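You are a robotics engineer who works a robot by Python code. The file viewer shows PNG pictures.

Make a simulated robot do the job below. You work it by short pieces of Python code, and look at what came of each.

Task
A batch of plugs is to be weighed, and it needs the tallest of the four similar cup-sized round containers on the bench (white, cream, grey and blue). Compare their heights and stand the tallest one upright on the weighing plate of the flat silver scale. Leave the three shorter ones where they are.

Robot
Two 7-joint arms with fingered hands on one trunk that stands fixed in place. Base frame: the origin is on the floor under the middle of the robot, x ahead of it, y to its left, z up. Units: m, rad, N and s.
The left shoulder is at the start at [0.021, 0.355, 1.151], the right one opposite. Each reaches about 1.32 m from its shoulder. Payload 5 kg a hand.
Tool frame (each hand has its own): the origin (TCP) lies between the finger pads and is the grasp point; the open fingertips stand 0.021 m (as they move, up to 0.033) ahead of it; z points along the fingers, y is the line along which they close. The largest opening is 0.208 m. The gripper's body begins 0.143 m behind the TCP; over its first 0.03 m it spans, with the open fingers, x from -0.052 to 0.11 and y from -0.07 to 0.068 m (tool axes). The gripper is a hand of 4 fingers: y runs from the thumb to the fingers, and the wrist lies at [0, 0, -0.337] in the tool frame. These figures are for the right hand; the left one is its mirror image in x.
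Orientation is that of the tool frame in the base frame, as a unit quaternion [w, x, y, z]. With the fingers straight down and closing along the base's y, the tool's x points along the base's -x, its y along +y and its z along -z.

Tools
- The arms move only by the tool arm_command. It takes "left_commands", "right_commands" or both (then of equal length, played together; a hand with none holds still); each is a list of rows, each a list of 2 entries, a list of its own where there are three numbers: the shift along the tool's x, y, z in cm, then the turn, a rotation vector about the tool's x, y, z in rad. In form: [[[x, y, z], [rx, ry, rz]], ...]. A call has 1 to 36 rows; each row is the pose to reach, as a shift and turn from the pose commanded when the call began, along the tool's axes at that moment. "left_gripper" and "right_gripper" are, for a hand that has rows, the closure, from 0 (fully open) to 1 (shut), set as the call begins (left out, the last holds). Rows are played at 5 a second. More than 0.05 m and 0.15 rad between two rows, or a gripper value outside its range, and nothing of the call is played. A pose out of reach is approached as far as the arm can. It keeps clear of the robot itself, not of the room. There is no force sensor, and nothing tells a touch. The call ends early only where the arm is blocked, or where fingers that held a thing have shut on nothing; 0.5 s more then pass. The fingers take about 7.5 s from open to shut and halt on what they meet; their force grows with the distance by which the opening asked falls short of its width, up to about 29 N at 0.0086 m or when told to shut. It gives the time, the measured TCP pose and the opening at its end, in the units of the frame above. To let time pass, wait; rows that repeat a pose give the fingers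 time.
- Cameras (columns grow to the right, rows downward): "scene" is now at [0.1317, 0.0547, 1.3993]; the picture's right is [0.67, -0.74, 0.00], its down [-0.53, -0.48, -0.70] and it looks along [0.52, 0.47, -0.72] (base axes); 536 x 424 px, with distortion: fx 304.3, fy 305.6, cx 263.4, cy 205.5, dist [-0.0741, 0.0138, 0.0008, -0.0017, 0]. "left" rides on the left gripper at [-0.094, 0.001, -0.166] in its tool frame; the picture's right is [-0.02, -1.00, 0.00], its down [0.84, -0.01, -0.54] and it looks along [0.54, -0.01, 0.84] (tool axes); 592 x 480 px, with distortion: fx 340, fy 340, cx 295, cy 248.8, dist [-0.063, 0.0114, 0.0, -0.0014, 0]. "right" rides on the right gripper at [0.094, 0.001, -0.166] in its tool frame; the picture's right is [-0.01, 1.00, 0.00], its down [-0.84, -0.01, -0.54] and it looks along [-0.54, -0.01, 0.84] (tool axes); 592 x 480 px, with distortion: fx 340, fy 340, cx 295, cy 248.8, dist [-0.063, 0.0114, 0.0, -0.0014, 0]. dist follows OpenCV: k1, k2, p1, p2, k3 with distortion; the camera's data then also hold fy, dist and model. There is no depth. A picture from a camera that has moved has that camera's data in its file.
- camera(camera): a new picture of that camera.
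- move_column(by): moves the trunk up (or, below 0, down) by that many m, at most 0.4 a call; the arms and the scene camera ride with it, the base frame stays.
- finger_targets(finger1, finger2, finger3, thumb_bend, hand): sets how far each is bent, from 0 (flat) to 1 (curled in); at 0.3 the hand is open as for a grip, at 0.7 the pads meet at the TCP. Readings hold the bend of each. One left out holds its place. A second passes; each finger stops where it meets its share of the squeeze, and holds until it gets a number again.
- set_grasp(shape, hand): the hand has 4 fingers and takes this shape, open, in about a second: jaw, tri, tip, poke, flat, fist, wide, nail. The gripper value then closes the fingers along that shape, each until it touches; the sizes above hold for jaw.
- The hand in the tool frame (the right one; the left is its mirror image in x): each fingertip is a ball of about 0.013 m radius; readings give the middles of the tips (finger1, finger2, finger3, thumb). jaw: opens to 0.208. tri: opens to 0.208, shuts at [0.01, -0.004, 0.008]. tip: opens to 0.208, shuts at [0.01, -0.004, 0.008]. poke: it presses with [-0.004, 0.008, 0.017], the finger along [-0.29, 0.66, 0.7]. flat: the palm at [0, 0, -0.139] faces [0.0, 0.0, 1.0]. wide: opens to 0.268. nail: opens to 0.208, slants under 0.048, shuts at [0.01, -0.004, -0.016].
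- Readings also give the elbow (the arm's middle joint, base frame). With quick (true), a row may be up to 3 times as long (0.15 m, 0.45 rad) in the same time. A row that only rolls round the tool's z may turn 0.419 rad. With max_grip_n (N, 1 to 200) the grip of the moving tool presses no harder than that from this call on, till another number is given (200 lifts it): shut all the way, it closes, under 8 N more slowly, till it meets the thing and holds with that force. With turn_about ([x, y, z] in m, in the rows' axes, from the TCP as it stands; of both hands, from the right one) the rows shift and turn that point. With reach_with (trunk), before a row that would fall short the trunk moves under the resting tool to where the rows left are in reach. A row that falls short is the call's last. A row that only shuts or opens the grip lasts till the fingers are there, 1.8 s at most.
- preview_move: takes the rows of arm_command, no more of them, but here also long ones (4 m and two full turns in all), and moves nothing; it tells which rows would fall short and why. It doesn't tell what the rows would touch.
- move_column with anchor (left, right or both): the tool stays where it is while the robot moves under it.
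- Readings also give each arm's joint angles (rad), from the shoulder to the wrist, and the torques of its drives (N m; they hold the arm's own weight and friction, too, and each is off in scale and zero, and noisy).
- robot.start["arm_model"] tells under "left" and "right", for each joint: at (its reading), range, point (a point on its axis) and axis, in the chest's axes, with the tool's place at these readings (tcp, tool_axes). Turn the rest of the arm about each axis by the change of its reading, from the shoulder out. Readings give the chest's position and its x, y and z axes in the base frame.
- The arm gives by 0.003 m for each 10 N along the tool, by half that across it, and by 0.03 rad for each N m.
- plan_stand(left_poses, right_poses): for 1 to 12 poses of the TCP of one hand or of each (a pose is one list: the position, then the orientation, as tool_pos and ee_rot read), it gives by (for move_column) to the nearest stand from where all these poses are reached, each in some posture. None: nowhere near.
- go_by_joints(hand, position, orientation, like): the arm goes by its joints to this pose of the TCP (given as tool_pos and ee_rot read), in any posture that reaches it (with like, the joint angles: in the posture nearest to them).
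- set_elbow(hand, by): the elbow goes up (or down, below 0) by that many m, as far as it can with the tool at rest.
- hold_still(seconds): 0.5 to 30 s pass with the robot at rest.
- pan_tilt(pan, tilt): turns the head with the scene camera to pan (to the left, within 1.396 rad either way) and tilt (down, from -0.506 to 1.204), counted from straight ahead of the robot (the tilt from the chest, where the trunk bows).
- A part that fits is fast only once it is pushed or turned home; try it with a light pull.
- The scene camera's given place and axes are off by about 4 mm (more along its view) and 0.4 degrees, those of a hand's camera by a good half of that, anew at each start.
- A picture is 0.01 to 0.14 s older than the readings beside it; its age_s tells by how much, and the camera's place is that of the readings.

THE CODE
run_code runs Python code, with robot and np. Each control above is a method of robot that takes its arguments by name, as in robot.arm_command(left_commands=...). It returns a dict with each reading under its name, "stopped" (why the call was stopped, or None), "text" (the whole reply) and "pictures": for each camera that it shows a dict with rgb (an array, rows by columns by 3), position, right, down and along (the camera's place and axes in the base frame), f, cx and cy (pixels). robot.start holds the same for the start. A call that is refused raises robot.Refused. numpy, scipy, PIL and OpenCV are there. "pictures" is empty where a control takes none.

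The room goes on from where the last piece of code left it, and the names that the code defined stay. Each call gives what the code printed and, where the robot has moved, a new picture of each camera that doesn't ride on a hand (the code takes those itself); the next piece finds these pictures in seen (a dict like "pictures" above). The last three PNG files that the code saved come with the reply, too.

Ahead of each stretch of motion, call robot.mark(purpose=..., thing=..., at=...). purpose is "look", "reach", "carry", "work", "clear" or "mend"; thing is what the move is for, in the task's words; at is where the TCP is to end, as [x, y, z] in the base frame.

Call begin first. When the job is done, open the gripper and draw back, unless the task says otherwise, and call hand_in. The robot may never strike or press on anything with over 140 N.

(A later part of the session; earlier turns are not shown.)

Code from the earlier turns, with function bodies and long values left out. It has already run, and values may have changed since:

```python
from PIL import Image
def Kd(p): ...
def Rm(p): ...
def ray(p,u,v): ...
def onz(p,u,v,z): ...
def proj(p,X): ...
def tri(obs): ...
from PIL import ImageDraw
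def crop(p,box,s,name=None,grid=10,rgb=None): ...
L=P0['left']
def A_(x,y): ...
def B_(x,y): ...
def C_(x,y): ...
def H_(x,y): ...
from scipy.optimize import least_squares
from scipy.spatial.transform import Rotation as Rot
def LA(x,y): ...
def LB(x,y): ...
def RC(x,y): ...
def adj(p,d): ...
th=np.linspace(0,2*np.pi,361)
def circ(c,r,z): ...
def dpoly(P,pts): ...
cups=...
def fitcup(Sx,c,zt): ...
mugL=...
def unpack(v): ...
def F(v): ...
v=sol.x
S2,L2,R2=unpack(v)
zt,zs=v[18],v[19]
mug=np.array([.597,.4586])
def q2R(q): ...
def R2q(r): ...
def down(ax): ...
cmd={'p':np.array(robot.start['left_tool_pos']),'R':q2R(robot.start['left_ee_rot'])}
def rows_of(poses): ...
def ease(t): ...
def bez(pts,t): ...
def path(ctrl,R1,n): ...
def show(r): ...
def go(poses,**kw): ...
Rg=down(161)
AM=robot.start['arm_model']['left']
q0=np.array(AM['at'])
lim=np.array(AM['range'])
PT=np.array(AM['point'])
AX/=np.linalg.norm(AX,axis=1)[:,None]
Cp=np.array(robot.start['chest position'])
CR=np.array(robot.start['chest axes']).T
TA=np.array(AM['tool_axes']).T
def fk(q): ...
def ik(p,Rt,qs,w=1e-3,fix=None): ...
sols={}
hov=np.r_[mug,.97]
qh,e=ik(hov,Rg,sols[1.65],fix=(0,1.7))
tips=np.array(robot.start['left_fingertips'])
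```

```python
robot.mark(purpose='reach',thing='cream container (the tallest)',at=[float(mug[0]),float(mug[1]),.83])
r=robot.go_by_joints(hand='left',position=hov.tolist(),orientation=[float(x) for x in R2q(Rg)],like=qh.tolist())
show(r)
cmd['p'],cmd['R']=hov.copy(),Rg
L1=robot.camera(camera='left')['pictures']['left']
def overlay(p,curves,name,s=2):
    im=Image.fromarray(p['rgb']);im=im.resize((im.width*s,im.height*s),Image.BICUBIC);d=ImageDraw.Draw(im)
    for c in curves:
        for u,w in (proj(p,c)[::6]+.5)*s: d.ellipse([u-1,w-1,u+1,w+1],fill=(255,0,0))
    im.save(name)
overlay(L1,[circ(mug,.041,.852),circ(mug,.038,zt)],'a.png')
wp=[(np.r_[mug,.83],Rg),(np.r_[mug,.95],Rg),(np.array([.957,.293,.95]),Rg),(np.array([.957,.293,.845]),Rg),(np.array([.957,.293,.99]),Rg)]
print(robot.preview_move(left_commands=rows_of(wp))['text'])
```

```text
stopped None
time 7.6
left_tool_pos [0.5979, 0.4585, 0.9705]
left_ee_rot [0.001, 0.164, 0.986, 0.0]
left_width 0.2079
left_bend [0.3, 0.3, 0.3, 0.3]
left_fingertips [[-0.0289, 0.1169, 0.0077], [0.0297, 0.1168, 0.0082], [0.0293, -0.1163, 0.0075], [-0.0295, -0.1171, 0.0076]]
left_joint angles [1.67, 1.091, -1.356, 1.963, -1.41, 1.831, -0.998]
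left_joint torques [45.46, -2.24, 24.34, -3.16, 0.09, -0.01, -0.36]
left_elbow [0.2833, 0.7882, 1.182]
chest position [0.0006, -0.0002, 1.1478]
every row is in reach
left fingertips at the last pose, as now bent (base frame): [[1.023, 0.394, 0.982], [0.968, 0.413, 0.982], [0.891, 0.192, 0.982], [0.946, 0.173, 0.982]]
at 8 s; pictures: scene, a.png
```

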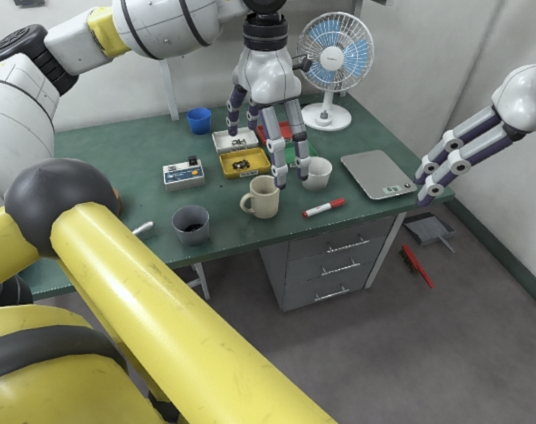

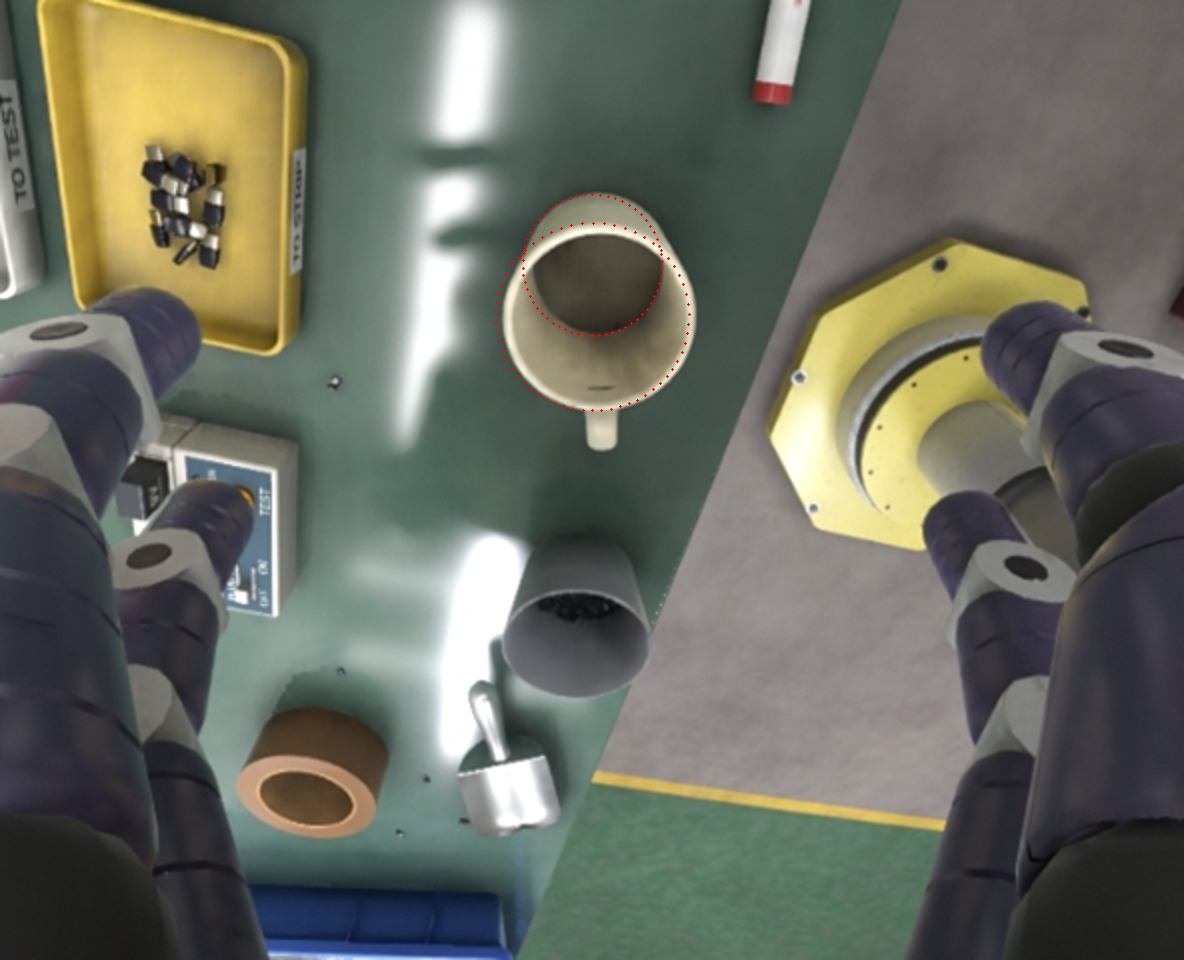

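```python
S1=adj(seen['scene'],v[:6])
box=(165,95,340,255);s=6
im=crop(S1,box,s);d=ImageDraw.Draw(im)
for k,c in cups.items():
    x,_=fitcup(S2,c,zt)
    for cc in [circ(x[:2],x[2],zt+x[4]),circ(x[:2],x[3],zt)]:
        for u,w in (proj(S1,cc)[::12]+.5-box[:2])*s: d.ellipse([u-1,w-1,u+1,w+1],fill=(255,0,0))
im.save('a.png')
print('plug',tri([(L,*H_(663,67)),(L1,*H_(335,382))]), tri([(S2,*A_(552,333)),(L1,*H_(335,382))]))
print('plug2',tri([(L,*H_(323,331)),(L1,*H_(341,671))]))
rim1=[H_(*q) for q in [(503,318),(697,316),(600,226),(600,411)]]
f=lambda m:np.r_[dpoly(proj(L1,circ(m[:2],m[2],m[3])),rim1),dpoly(proj(L,circ(m[:2],m[2],m[3])),mugL)*.5,dpoly(proj(S2,circ(m[:2],m[2],m[3])),cups['cream']['rim'])*.5]
print(least_squares(f,[.597,.458,.041,.852],x_scale=.01).x)
```

```text
plug (array([0.5822, 0.6259, 0.7583]), [array([0. , 0.7]), array([-0.5, -0.3])]) (array([0.581 , 0.6268, 0.7579]), [array([0.2, 0.2]), array([-0.6,  0.6])])
plug2 (array([0.3628, 0.7449, 0.758 ]), [array([0.2, 1.1]), array([-0.7, -0.6])])
[0.5965 0.4563 0.0409 0.8532]
at 8 s; pictures: a.png
```

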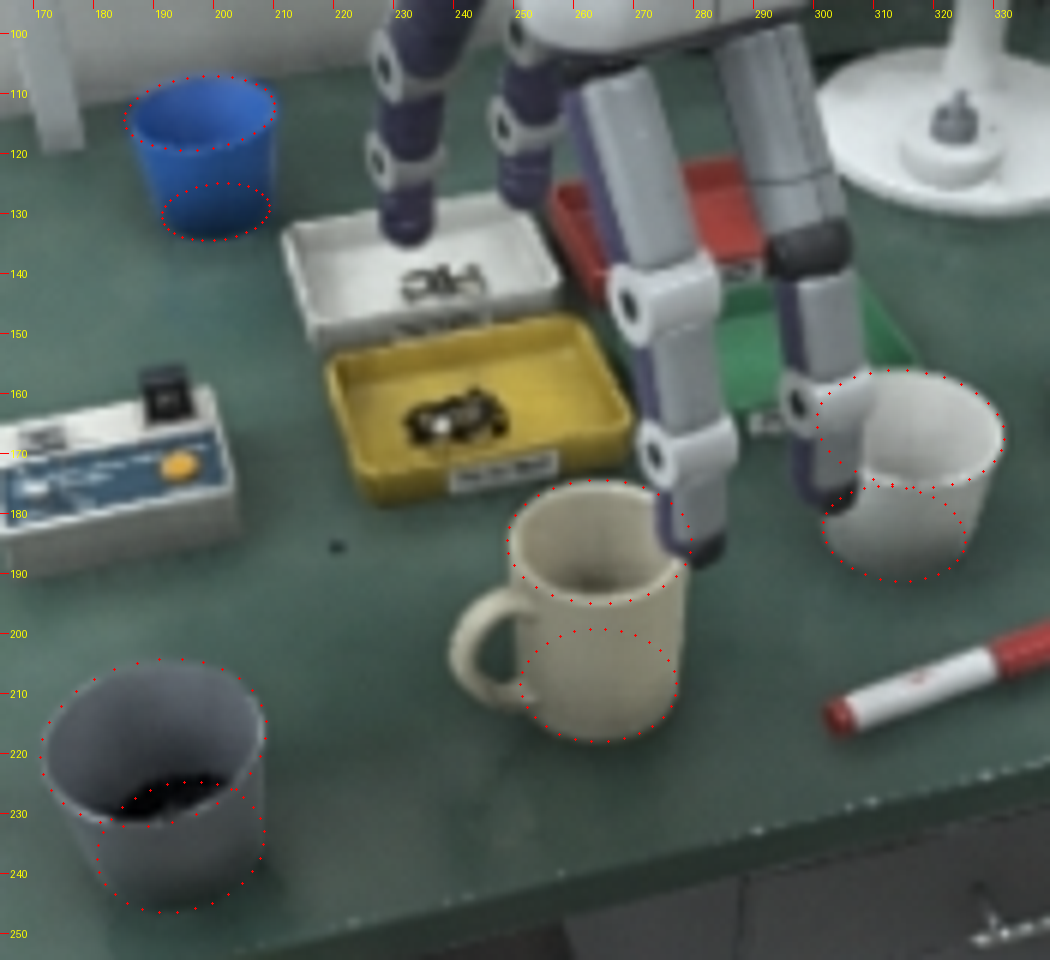

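```python
mug=np.array([.5963,.4568]);zg=.832
robot.mark(purpose='reach',thing='cream container (the tallest)',at=[float(mug[0]),float(mug[1]),zg])
r=go(path([np.r_[mug,zg]],Rg,14),left_gripper=0.5)
if r['stopped'] is None:
    r=go([(cmd['p'],Rg)],left_gripper=1.0,max_grip_n=20)
L3=robot.camera(camera='left')['pictures']['left']
overlay(L3,[circ(mug,.041,.853)],'a.png')
crop(robot.camera(camera='scene')['pictures']['scene'],(200,110,340,250),6,'b.png')
```

```text
stopped stopped in row 14 (left hand): the held thing left the tool; the commanded pose is now the measured one
time 11.3
left_tool_pos [0.5957, 0.456, 0.8328]
left_ee_rot [0.002, 0.164, 0.986, 0.0]
left_width 0.1045
left_bend [0.5, 0.5, 0.49, 0.5]
left_fingertips [[-0.029, 0.065, 0.0077], [0.0287, 0.0649, 0.008], [0.0288, -0.0661, 0.0085], [-0.0286, -0.0654, 0.0082]]
left_joint angles [1.501, 1.126, -1.438, 2.023, -1.573, 1.642, -1.005]
left_joint torques [45.79, 3.03, 26.29, 0.12, -0.36, 0.11, -0.46]
left_elbow [0.2763, 0.7998, 1.1355]
chest position [0.001, 0.0004, 1.1489]
at 11 s; pictures: scene, a.png, b.png
```

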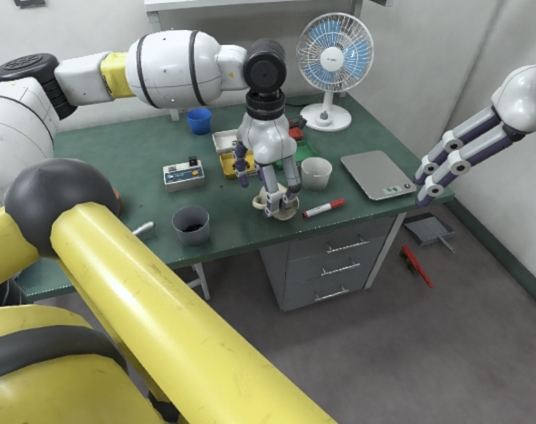

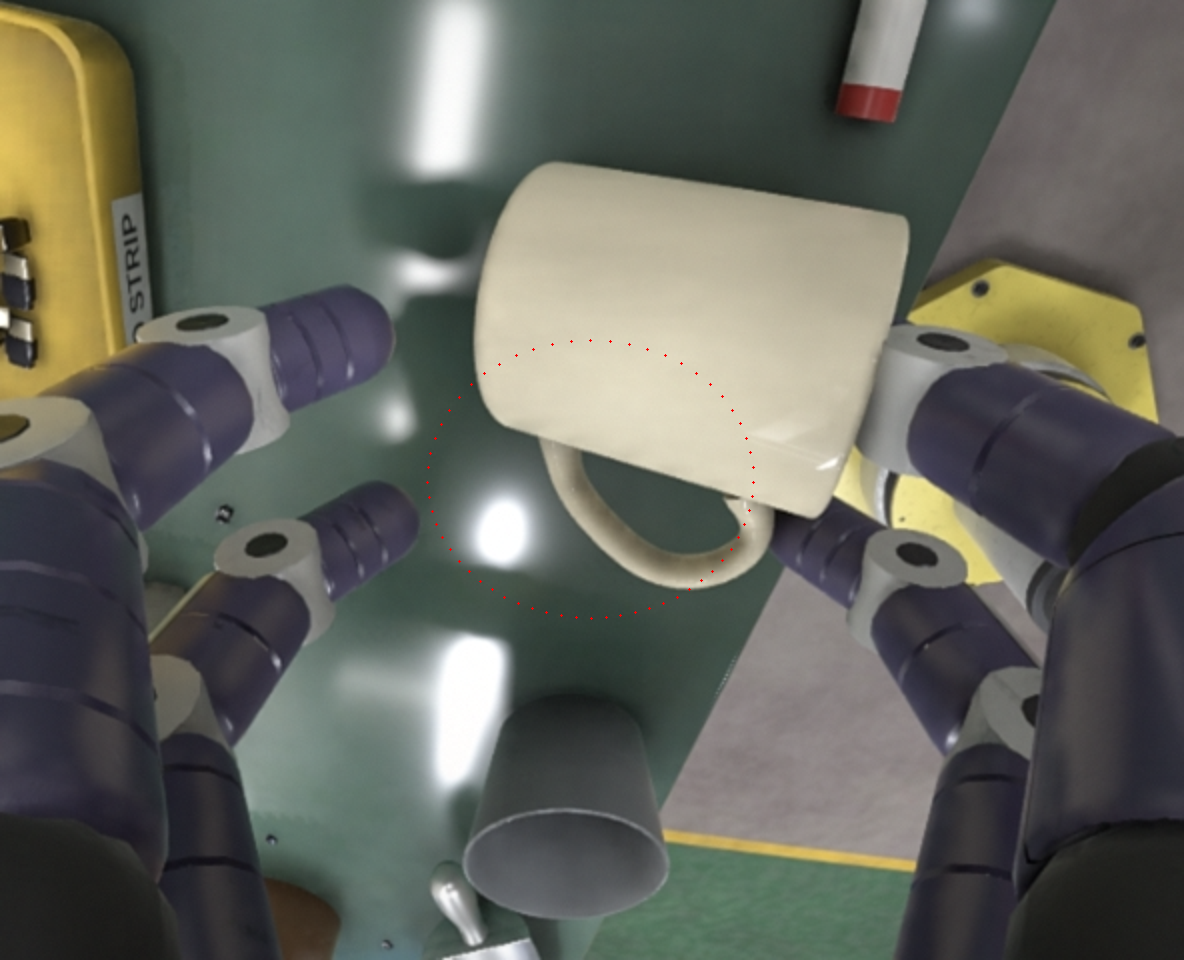

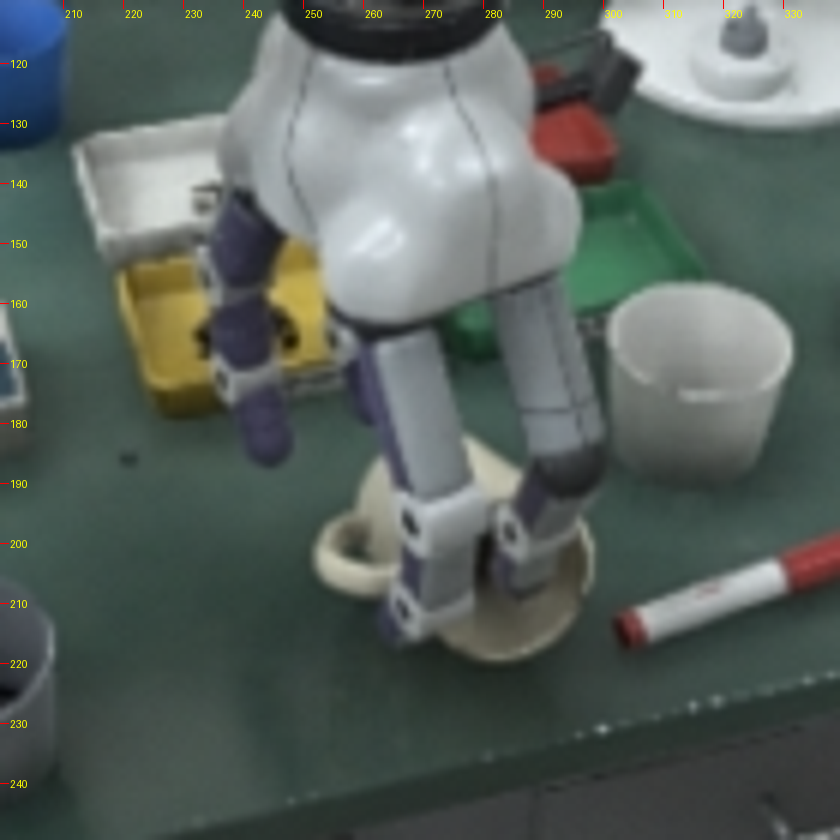

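```python
print(r['text'])
rr=robot.camera(camera='left');L4=rr['pictures']['left'];print(rr['text'])
S4=adj(robot.camera(camera='scene')['pictures']['scene'],v[:6])
print(np.abs(L4['rgb'].astype(float)-L3['rgb']).mean())
crop(L4,(220,60,500,320),4,'a.png',grid=20)
crop(S4,(235,165,320,240),12,'b.png')
```

```text
time: 11.3
left_tool_pos: [0.5957, 0.456, 0.8328]
left_ee_rot: [0.002, 0.164, 0.986, 0.0]
left_width: 0.1045
left_shape: jaw
left_bend: [0.5, 0.5, 0.49, 0.5]
left_fingertips: [[-0.029, 0.065, 0.0077], [0.0287, 0.0649, 0.008], [0.0288, -0.0661, 0.0085], [-0.0286, -0.0654, 0.0082]]
left_joint angles: [1.501, 1.126, -1.438, 2.023, -1.573, 1.642, -1.005]
left_joint torques: [45.79, 3.03, 26.29, 0.12, -0.36, 0.11, -0.46]
left_elbow: [0.2763, 0.7998, 1.1355]
right_tool_pos: [0.6744, 0.0003, 1.0464]
right_ee_rot: [0.0, -0.226, 0.974, 0.0]
right_width: 0.2079
right_shape: jaw
right_bend: [0.3, 0.3, 0.3, 0.3]
right_fingertips: [[0.0299, 0.1163, 0.0087], [-0.0286, 0.1163, 0.0084], [-0.029, -0.1166, 0.0091], [0.0283, -0.1174, 0.0078]]
right_joint angles: [1.962, 0.222, -1.634, 1.459, -1.196, 1.637, 2.354]
right_joint torques: [63.29, 6.88, 26.0, -12.08, 0.33, 0.4, 0.87]
right_elbow: [0.488, -0.4318, 1.3384]
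left joints allow a turn about the tool's z of: [1.92, -4.014]
trunk travel left (down, up): [-0.526, 0.095]
chest position: [0.001, 0.0004, 1.1489]
chest axes: [[1.0, 0.0001, -0.0025], [-0.0001, 1.0, 0.0002], [0.0025, -0.0002, 1.0]]
head pan, tilt: [0.735, 0.798]
stopped in row 14 (left hand): the held thing left the tool; the commanded pose is now the measured one
taken
10.7034253003003
at 11 s; pictures: a.png, b.png
```

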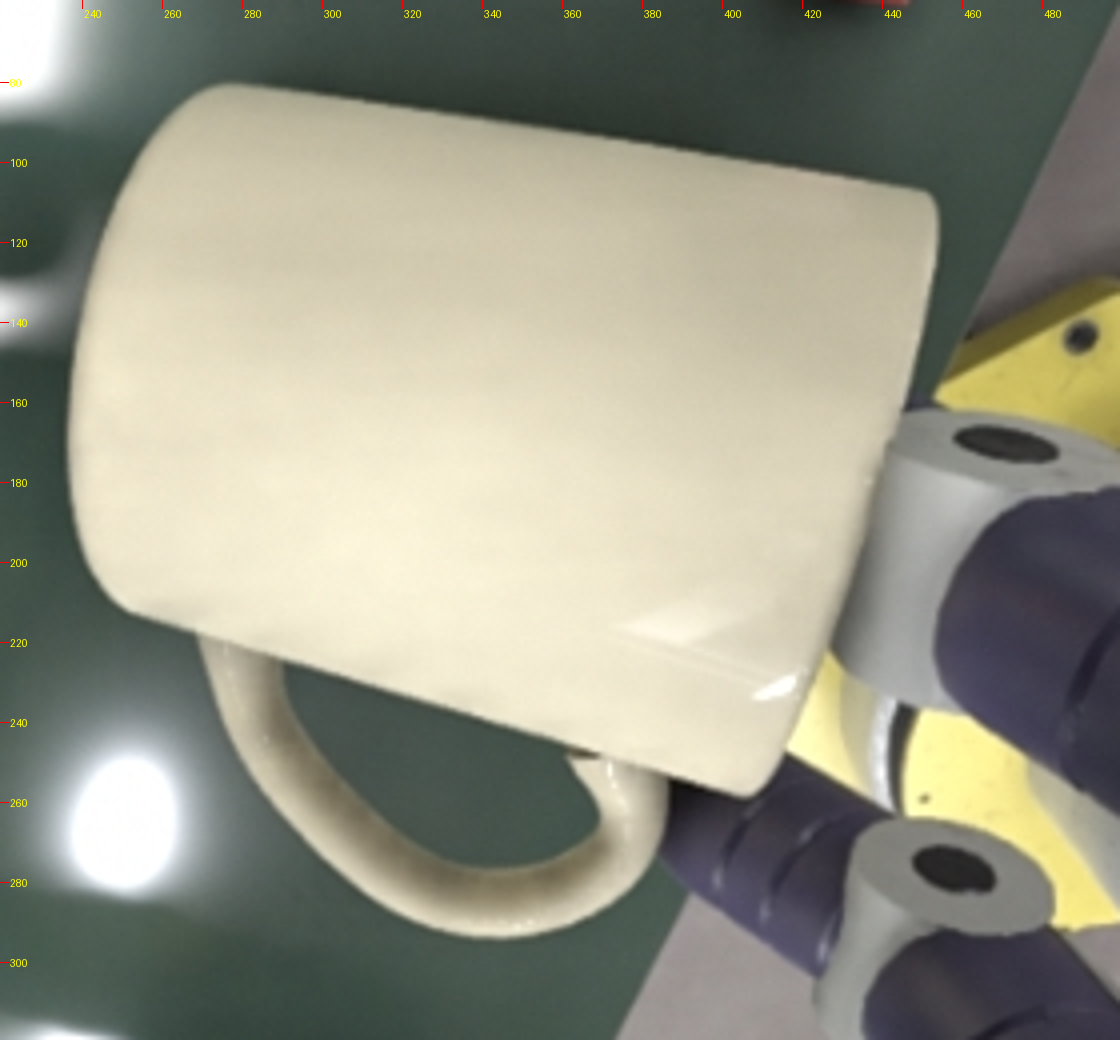

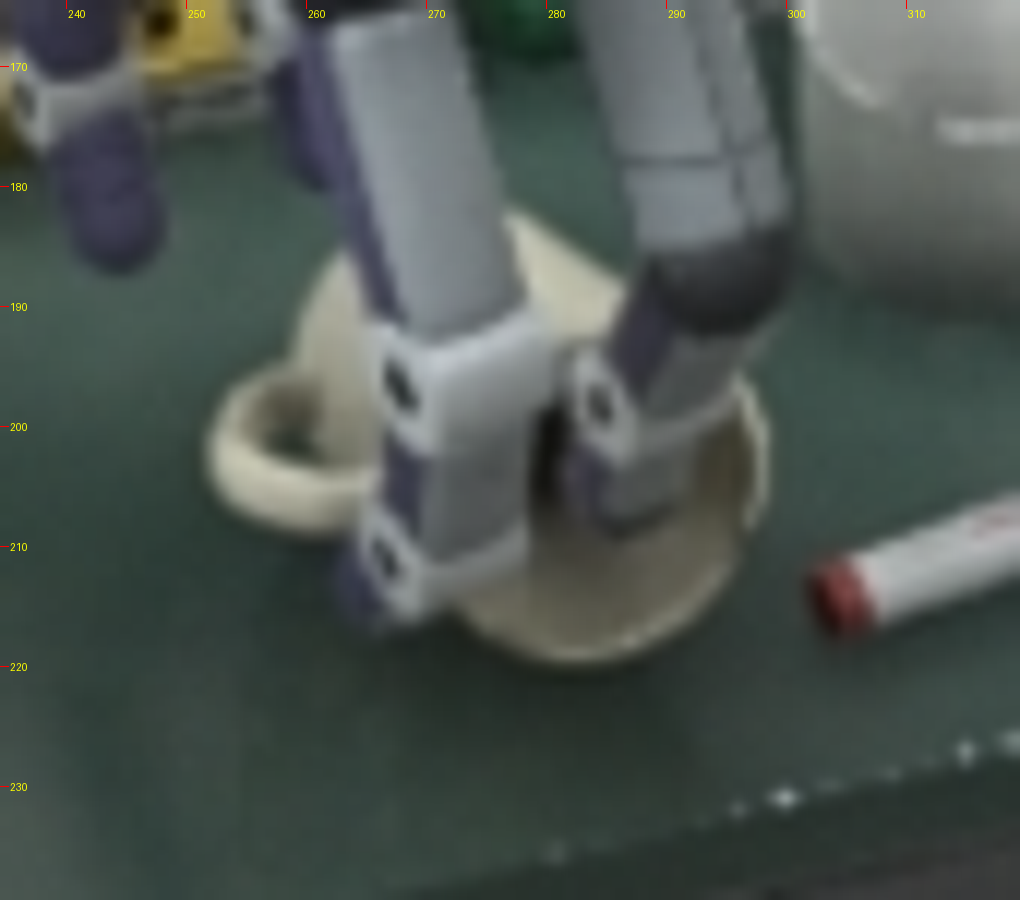

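```python
from scipy.spatial import ConvexHull
def LD(x,y): return (220+x/4-.5,60+y/4-.5)
def SD(x,y): return (235+x/12-.5,165+y/12-.5)
MH,MR=.096,.041
prof=[(0,.035),(.002,.038),(.006,.040),(.012,.0405),(MH,MR)]
def axis_of(az,el): return np.array([np.cos(el)*np.cos(az),np.cos(el)*np.sin(az),np.sin(el)])
def ring(b,a,h,r_):
    e1=np.cross(a,[0,0,1.]) if abs(a[2])<.99 else np.cross(a,[1.,0,0]);e1/=np.linalg.norm(e1);e2=np.cross(a,e1)
    return b+a*h+r_*(np.cos(th)[:,None]*e1+np.sin(th)[:,None]*e2)
def sil(p,b,a):
    U=proj(p,np.concatenate([ring(b,a,h,r_)[::3] for h,r_ in prof]));i=ConvexHull(U).vertices;return U[np.r_[i,i[0]]]
silL=[LD(*q) for q in [(230,83),(150,135),(100,240),(68,430),(85,550),(130,612),(300,666),(550,742),(745,797),(800,722),(860,540),(915,360),(938,215),(900,185),(650,141),(400,105)]]
rimS=[SD(*q) for q in [(580,663),(480,627),(690,622),(755,528),(769,440),(745,378)]]
silS=[SD(*q) for q in [(520,212),(610,280),(298,335),(335,262)]]
def f(x):
    a=axis_of(x[3],x[4]);b=x[:3]
    return np.r_[dpoly(sil(L4,b,a),silL)/2,dpoly(proj(S4,ring(b,a,MH,MR)),rimS)/.5,dpoly(sil(S4,b,a),silS)/.5]
s=least_squares(f,[.62,.46,.80,np.radians(-120),.3],x_scale=[.01,.01,.01,.1,.1]);print(s.x,np.degrees(s.x[3:]),s.fun.round(1))
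mb,ma=s.x[:3],axis_of(*s.x[3:])
allp=np.concatenate([ring(mb,ma,h,r_) for h,r_ in prof]);print('lowest',allp[allp[:,2].argmin()],'rim centre',mb+ma*MH,'rim low',ring(mb,ma,MH,MR)[:,2].min())
Tp,TR=np.array(r['left_tool_pos']),q2R(r['left_ee_rot'])
print('tool frame base',TR.inv().apply(mb-Tp),'axis',TR.inv().apply(ma),'rim',TR.inv().apply(mb+ma*MH-Tp))
for t in r['left_fingertips']:
    w=Tp+TR.apply(t);h=(w-mb)@ma;print(w,'h',round(h,4),'rad',np.linalg.norm(w-mb-h*ma).round(4))
hh,e=tri([(L4,*LD(470,905)),(S4,*SD(228,455))]);print('handle',hh,e,TR.inv().apply(hh-Tp),(hh-mb)@ma,hh-mb-((hh-mb)@ma)*ma)
nE=np.array([np.cos(v[39]),np.sin(v[39])]);print('edge dist',mb[:2]@nE-v[40],(mb+ma*MH)[:2]@nE-v[40])
overlay(L4,[ring(mb,ma,h,r_) for h,r_ in [prof[2],prof[-1]]],'a.png')
```

```text
[ 0.6332  0.4645  0.7937 -2.0103  0.3156] [-115.1805   18.0838] [-0.3 -1.3 -1.1 -0.8 -0.3  0.4  0.8 -0.  -0.3 -1.3 -0.5 -1.1 -1.3 -1.1 -1.   0.1 -1.  -0.4 -0.7 -1.7 -1.3 -1.   2.1  2.6 -0.4  0. ]
lowest [0.6255 0.4481 0.7576] rim centre [0.5943 0.3819 0.8235] rim low 0.7845502923000572
tool frame base [-0.0326  0.0201  0.0392] axis [ 0.103  -0.9447 -0.3114] rim [-0.0227 -0.0706  0.0093]
[0.6442 0.5081 0.8253] h -0.0322 rad 0.0445
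[0.5896 0.5267 0.8247] h -0.0263 rad 0.0777
[0.5471 0.4028 0.8241] h 0.0973 rad 0.0517
[0.6016 0.3849 0.8247] h 0.0909 rad 0.0061
handle [0.5447 0.4478 0.8292] [array([-3.7,  3.5]), array([1.1, 0.6])] [ 0.0457 -0.0242  0.0034] 0.06111357312563448 [-0.0638  0.0359  0.0165]
edge dist 0.12964238843564857 0.038992874023703106
at 11 s; pictures: a.png
```

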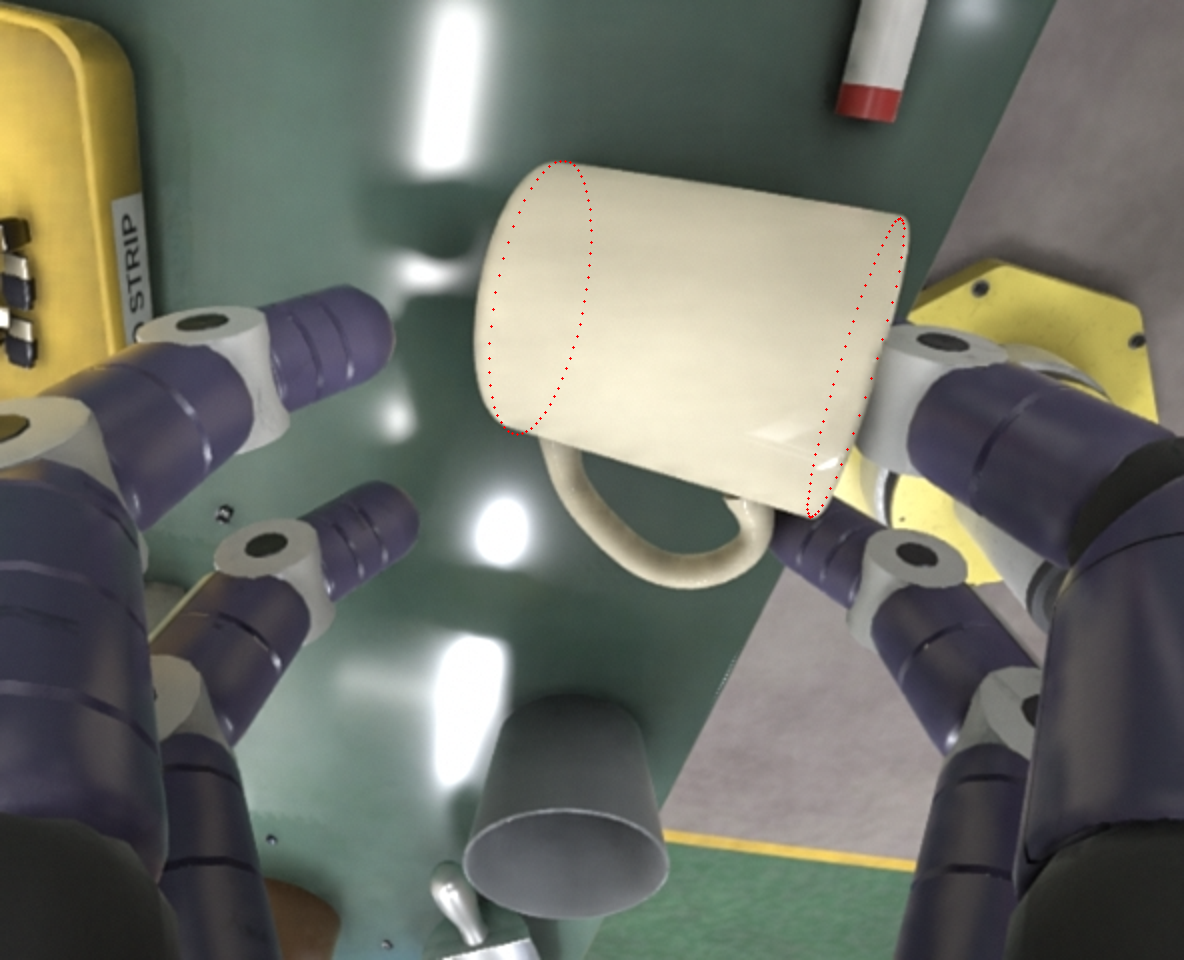

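```python
def tool_x(p,u,w,x,Tp=Tp,TR=TR):
    o=TR.inv().apply(p['position']-Tp);d=TR.inv().apply(ray(p,u,w));return o+d*(x-o[0])/d[0]
for hw in [.013,.015,.017]:
    print('hw',hw)
    for n,q,x in [('f1 dist',(203,321),-.029),('f2 dist',(266,543),.029),('th dist',(943,342),-.029),('f3 dist',(917,554),.029),('f1 mid',(0,428),-.029),('f3 mid',(1045,710),.029)]:
        print(n,tool_x(L4,*H_(*q),x-hw))
    print('scene th',tool_x(S4,*SD(598,403),-.029+hw),'f3',tool_x(S4,*SD(385,556),.029+hw),tool_x(S4,*SD(399,386),.029+hw))
tipsw=[Tp+TR.apply(t) for t in r['left_fingertips']]
def ball(p,c,rad=.013):
    a=c-p['position'];a/=np.linalg.norm(a);return ring(c,a,0,rad)
def ov(p,curves,box,s,name):
    im=crop(p,box,s,grid=20);d=ImageDraw.Draw(im)
    for c in curves:
        for u,w in (proj(p,c)[::8]+.5-box[:2])*s: d.ellipse([u-1,w-1,u+1,w+1],fill=(255,0,0))
    im.save(name)
acc=[robot.camera(camera='scene')['pictures']['scene']['rgb'].astype(float) for i in range(6)]
S4['rgb']=np.mean(acc,0).round().astype(np.uint8)
L4=robot.camera(camera='left')['pictures']['left']
ov(S4,[ball(S4,t) for t in tipsw]+[ring(mb,ma,MH,MR),ring(mb,ma,.006,.04)],(235,165,320,240),12,'a.png')
ov(L4,[ball(L4,t) for t in tipsw]+[ring(mb,ma,MH,MR)],(130,60,560,400),3,'b.png')
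```

```text
hw 0.013
f1 dist [-0.042   0.0932 -0.01  ]
f2 dist [ 0.016   0.0881 -0.0194]
th dist [-0.042  -0.079  -0.0178]
f3 dist [ 0.016  -0.0874 -0.0213]
f1 mid [-0.042   0.1014 -0.0659]
f3 mid [ 0.016  -0.0933 -0.0745]
scene th [-0.016  -0.0714 -0.0248] f3 [ 0.042 -0.081 -0.017] [ 0.042  -0.0859 -0.0699]
hw 0.015
f1 dist [-0.044   0.0896 -0.0161]
f2 dist [ 0.014   0.0866 -0.0221]
th dist [-0.044  -0.0758 -0.0236]
f3 dist [ 0.014  -0.0857 -0.0239]
f1 mid [-0.044   0.0975 -0.0698]
f3 mid [ 0.014  -0.0916 -0.0762]
scene th [-0.014  -0.0743 -0.0282] f3 [ 0.044  -0.0844 -0.0212] [ 0.044  -0.0893 -0.0737]
hw 0.017
f1 dist [-0.046   0.0861 -0.0222]
f2 dist [ 0.012   0.085  -0.0248]
th dist [-0.046  -0.0726 -0.0294]
f3 dist [ 0.012  -0.0841 -0.0265]
f1 mid [-0.046   0.0936 -0.0737]
f3 mid [ 0.012  -0.0898 -0.0778]
scene th [-0.012  -0.0771 -0.0316] f3 [ 0.046  -0.0878 -0.0253] [ 0.046  -0.0927 -0.0775]
at 11 s; pictures: a.png, b.png
```

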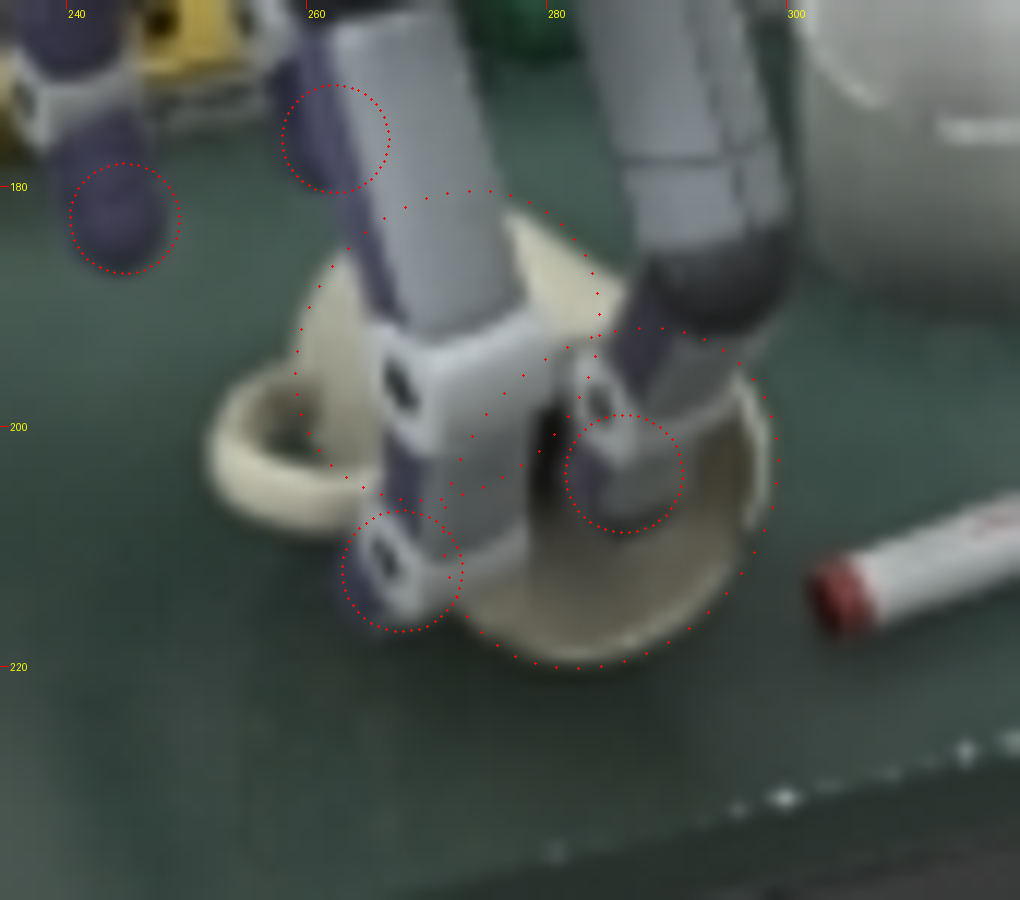

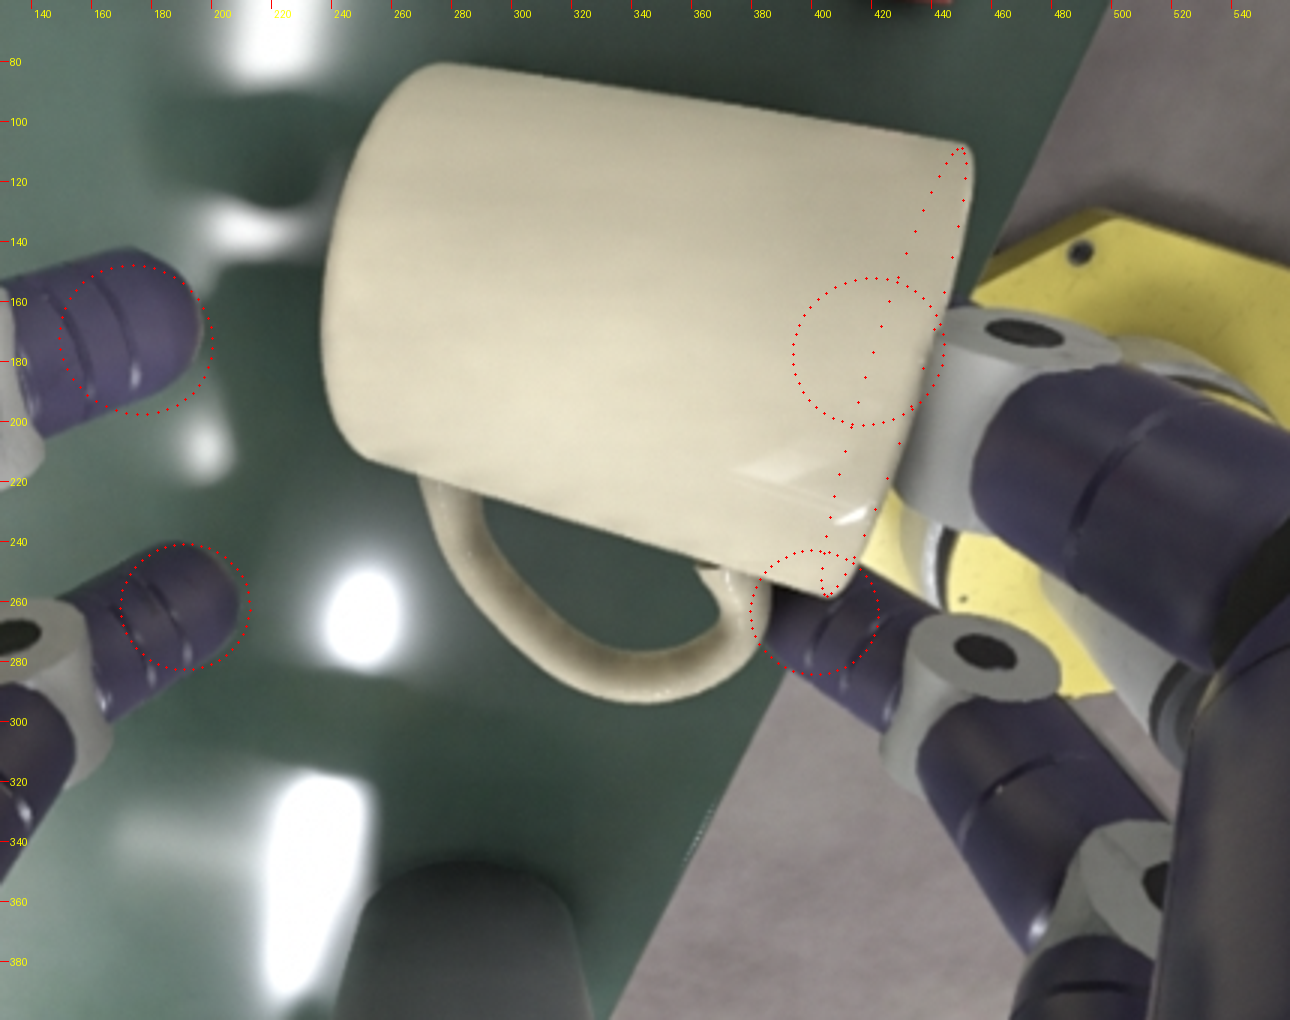

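```python
piv=allp[allp[:,2].argmin()].copy()
kax=np.cross(ma,[0,0,1.]);kax/=np.linalg.norm(kax)
thj_t=np.array([-.029,-.075,-.026]);f3_t=np.array(r['left_fingertips'][2]);tht_t=np.array(r['left_fingertips'][3])
thj=Tp+TR.apply(thj_t);f3=Tp+TR.apply(f3_t)
ln=(f3-thj)/np.linalg.norm(f3-thj)
def mugT(d):
    Q=Rot.from_rotvec(kax*np.radians(d));lo=(Q.apply(allp-piv))[:,2].min()
    return Q,lambda X:Q.apply(X-piv)+piv-[0,0,lo]
def handpose(d):
    Q,T=mugT(d)
    cand=[Q*Rot.from_rotvec(ln*a)*TR for a in np.linspace(-1.3,1.3,1041)]
    Rh=min(cand,key=lambda c:c.as_matrix()[2,2])
    return T(thj)-Rh.apply(thj_t)+[0,0,.002*min(1,d/8)],Rh
for d in [0,5,10,15,20,25,30,34]:
    p,Rh=handpose(d);Q,T=mugT(d);M=Rh.as_matrix();b=T(mb);a=Q.apply(ma)
    w=p+Rh.apply(tht_t);h=(w-b)@a
    print(d,p,'az',np.degrees(np.arctan2(M[1,0],M[0,0])).round(1),'tilt',np.degrees(np.arccos(-M[2,2])).round(1),'thumb h',h.round(3),'side',((w-b)@kax).round(3),'up',((w-b)@np.cross(kax,a)).round(3),'f1,f2',p+Rh.apply(r['left_fingertips'][0]),p+Rh.apply(r['left_fingertips'][1]))
st1=[handpose(22*ease(i/12)) for i in range(1,13)]
print(robot.preview_move(left_commands=rows_of(st1))['text'])
```

```text
0 [0.5958 0.456  0.8327] az 161.0 tilt 0.2 thumb h 0.091 side -0.005 up 0.003 f1,f2 [0.6443 0.508  0.825 ] [0.5897 0.5266 0.8245]
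5 [0.5955 0.4639 0.8402] az 164.0 tilt 0.3 thumb h 0.089 side -0.005 up 0.006 f1,f2 [0.6413 0.5185 0.8326] [0.5858 0.5342 0.832 ]
10 [0.5953 0.4722 0.8468] az 167.1 tilt 0.1 thumb h 0.087 side -0.004 up 0.008 f1,f2 [0.6382 0.5291 0.8391] [0.5819 0.5419 0.8387]
15 [0.5954 0.4807 0.852 ] az 170.0 tilt 0.3 thumb h 0.085 side -0.004 up 0.01 f1,f2 [0.6353 0.5397 0.8442] [0.5784 0.5496 0.8442]
20 [0.5957 0.4894 0.8566] az 172.8 tilt 1.0 thumb h 0.084 side -0.003 up 0.013 f1,f2 [0.6324 0.5503 0.8486] [0.5752 0.5574 0.8493]
25 [0.5961 0.4981 0.8605] az 175.5 tilt 1.9 thumb h 0.082 side -0.002 up 0.015 f1,f2 [0.6299 0.5607 0.8521] [0.5723 0.5651 0.8537]
30 [0.5968 0.507  0.8636] az 178.2 tilt 3.0 thumb h 0.081 side -0.001 up 0.017 f1,f2 [0.6274 0.5711 0.855 ] [0.5698 0.5728 0.8577]
34 [0.5976 0.514  0.8654] az -179.9 tilt 4.1 thumb h 0.081 side 0.0 up 0.019 f1,f2 [0.6258 0.5792 0.8564] [0.5683 0.579  0.8602]
every row is in reach
left fingertips at the last pose, as now bent (base frame): [[0.632, 0.555, 0.849], [0.574, 0.561, 0.851], [0.56, 0.431, 0.85], [0.618, 0.425, 0.849]]
at 11 s; pictures: scene
```

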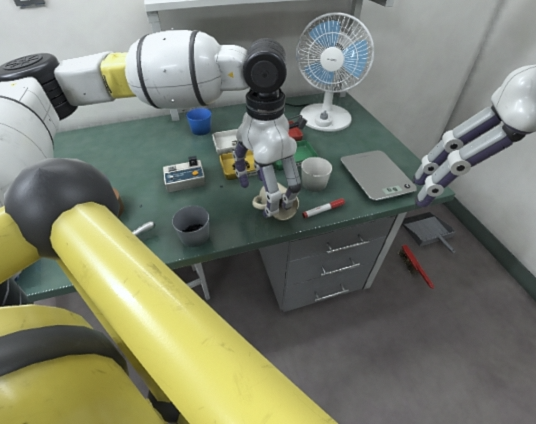

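```python
robot.mark(purpose='mend',thing='cream container (tipped against the thumb)',at=st1[-1][0].tolist())
r5=go(st1)
L5=robot.camera(camera='left')['pictures']['left'];S5=adj(robot.camera(camera='scene')['pictures']['scene'],v[:6])
Q,T=mugT(22);b5,a5=T(mb),Q.apply(ma)
ov(S5,[ring(b5,a5,MH,MR),ring(b5,a5,.006,.04)],(230,155,315,230),12,'a.png')
ov(L5,[ring(b5,a5,MH,MR),ring(b5,a5,.006,.04)],(130,60,560,400),3,'b.png')
```

```text
stopped None
time 14.0
left_tool_pos [0.5974, 0.4931, 0.8572]
left_ee_rot [-0.01, 0.056, 0.998, 0.003]
left_width 0.1036
left_bend [0.5, 0.5, 0.5, 0.5]
left_fingertips [[-0.029, 0.065, 0.0077], [0.0287, 0.0649, 0.008], [0.0298, -0.0649, 0.0086], [-0.0286, -0.0654, 0.0082]]
left_joint angles [1.522, 1.161, -1.414, 1.981, -1.534, 1.698, -0.86]
left_joint torques [45.19, 2.99, 25.16, -0.85, 0.03, 0.15, -0.76]
left_elbow [0.2564, 0.8055, 1.1424]
chest position [0.0015, 0.0005, 1.1489]
at 14 s; pictures: scene, a.png, b.png
```

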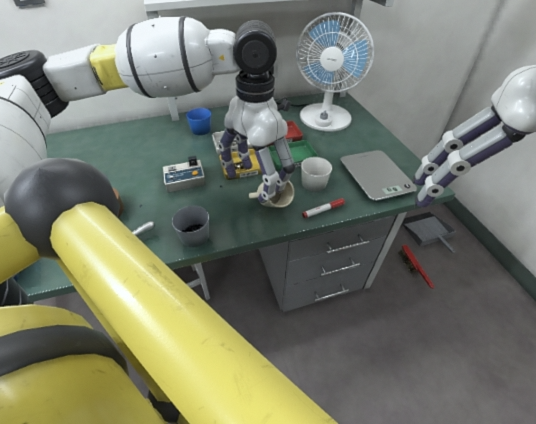

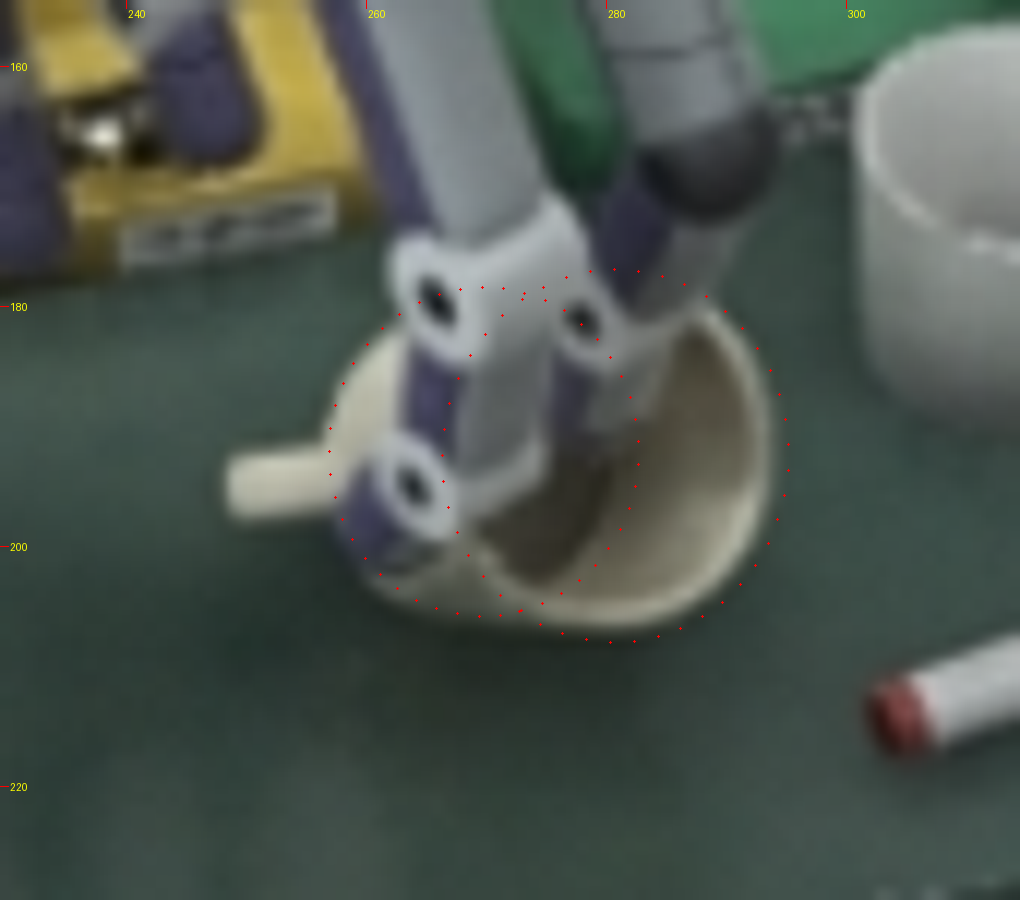

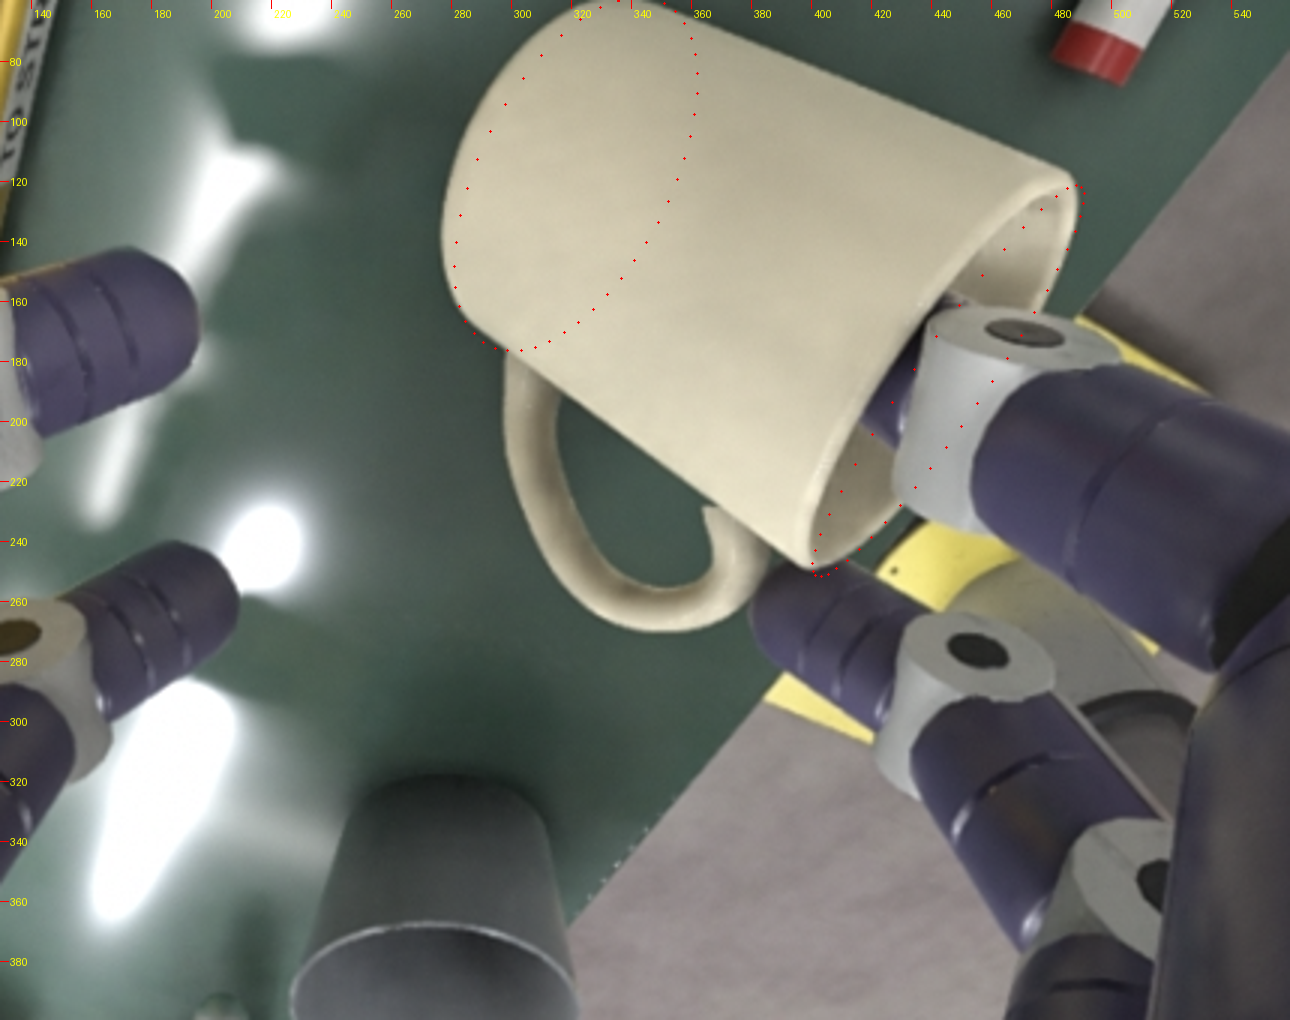

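```python
def LE(x,y): return (130+x/3-.5,60+y/3-.5)
def SE(x,y): return (230+x/12-.5,155+y/12-.5)
silL=[LE(*q) for q in [(565,5),(490,85),(455,160),(441,240),(462,312),(600,416),(760,540),(700,27),(900,106),(1040,163)]]
rimL=[LE(*q) for q in [(810,569),(865,540),(1045,310),(1078,205),(1062,172)]]
rimS=[SE(*q) for q in [(610,628),(700,600),(755,520),(773,430),(755,355),(715,305)]]
silS=[SE(*q) for q in [(322,440),(350,375),(430,608)]]
def f(x):
    a=axis_of(x[3],x[4]);b=x[:3]
    return np.r_[dpoly(sil(L5,b,a),silL)/2,dpoly(proj(L5,ring(b,a,MH,MR)),rimL)/2,dpoly(proj(S5,ring(b,a,MH,MR)),rimS)/.7,dpoly(sil(S5,b,a),silS)/.7]
s=least_squares(f,np.r_[b5,np.radians(-115),.72],x_scale=[.01,.01,.01,.1,.1]);print(s.x,np.degrees(s.x[3:]),s.fun.round(1))
mb,ma=s.x[:3],axis_of(*s.x[3:])
allp=np.concatenate([ring(mb,ma,h,r_) for h,r_ in prof]);piv=allp[allp[:,2].argmin()].copy();print('pivot',piv)
kax=np.cross(ma,[0,0,1.]);kax/=np.linalg.norm(kax);fw=-np.r_[ma[:2],0]/np.linalg.norm(ma[:2])
Tp5,TR5=np.array(r5['left_tool_pos']),q2R(r5['left_ee_rot'])
def inmug(w,d):
    Q,T=mugT(d);b=T(mb);a=Q.apply(ma);return np.array([(w-b)@a,(w-b)@kax,(w-b)@np.cross(kax,a)])
for n,t in [('f3',r5['left_fingertips'][2]),('thumb',tht_t),('thj',thj_t)]:
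    w=Tp5+TR5.apply(t);print(n,w,'h,side,up',inmug(w,0),'from pivot',(w-piv)@fw,w[2]-piv[2])
hh,e=tri([(L5,*LE(590,600)),(S5,*SE(232,487))]);print('handle',hh,e,inmug(hh,0))
Q,T=mugT(90-np.degrees(s.x[4]));print('final',T(mb),T(hh),fw)
```

```text
[ 0.6379  0.4753  0.7818 -1.9992  0.7731] [-114.5477   44.2955] [-1.4 -0.4 -0.1 -0.1  0.3  1.3  0.4  1.6  0.3 -0.3 -0.3  0.4  1.4  0.8  0.5  0.5  0.1 -1.3 -1.2 -0.8 -1.  -0.8 -0.1  0.8]
pivot [0.6263 0.4499 0.756 ]
f3 [0.5604 0.432  0.8489] h,side,up [ 0.0981  0.0526 -0.002 ] from pivot -0.043661574345863347 0.09292431563084558
thumb [0.6183 0.425  0.8481] h,side,up [ 0.0849 -0.0031  0.0098] from pivot -0.02596988211115251 0.09213561531690984
thj [0.6183 0.4151 0.8822] h,side,up [ 0.1152 -0.0072  0.028 ] from pivot -0.03491142397676233 0.1262732616893355
handle [0.5553 0.4776 0.8314] [array([-0.6,  0.5]), array([0.2, 0.1])] [0.0578 0.0761 0.013 ]
final [0.6421 0.4844 0.756 ] [0.5783 0.5279 0.8138] [ 0.4155  0.9096 -0.    ]
at 14 s; pictures: none, as the robot has not moved
```

```python
tw=cmd['p']+cmd['R'].apply(tht_t);R5=cmd['R']
ss=np.r_[np.linspace(0,.022,13)[1:],np.linspace(.022,.052,11)[1:]]
st2=[]
for s_ in ss:
    Rh=Rot.from_rotvec([0,0,np.radians(4)*min(1,s_/.015)])*R5
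    w=tw+fw*s_+[0,0,np.interp(s_,[0,.012,.028,.04],[0,.003,.003,0])]
    st2.append((w-Rh.apply(tht_t),Rh))
robot.mark(purpose='mend',thing='cream container (tipped against the thumb)',at=st2[-1][0].tolist())
r6=go(st2)
L6=robot.camera(camera='left')['pictures']['left'];S6=adj(robot.camera(camera='scene')['pictures']['scene'],v[:6])
m6=T(mb)[:2]
ov(S6,[circ(m6,.041,.852),circ(m6,.038,.757)],(220,135,320,225),10,'a.png')
overlay(L6,[circ(m6,.041,.852),circ(m6,.038,.757)],'b.png')
```

```text
stopped None
time 18.7
left_tool_pos [0.6128, 0.5386, 0.8566]
left_ee_rot [-0.01, 0.02, 1.0, 0.0]
left_width 0.1036
left_bend [0.5, 0.5, 0.5, 0.5]
left_fingertips [[-0.029, 0.065, 0.0077], [0.0287, 0.0649, 0.008], [0.0298, -0.0649, 0.0086], [-0.0286, -0.0654, 0.0082]]
left_joint angles [1.511, 1.194, -1.401, 1.908, -1.543, 1.702, -0.894]
left_joint torques [43.87, 4.66, 25.28, 0.17, 0.41, 0.01, -0.23]
left_elbow [0.2446, 0.816, 1.1414]
chest position [0.0013, 0.0006, 1.1489]
at 19 s; pictures: scene, a.png, b.png
```

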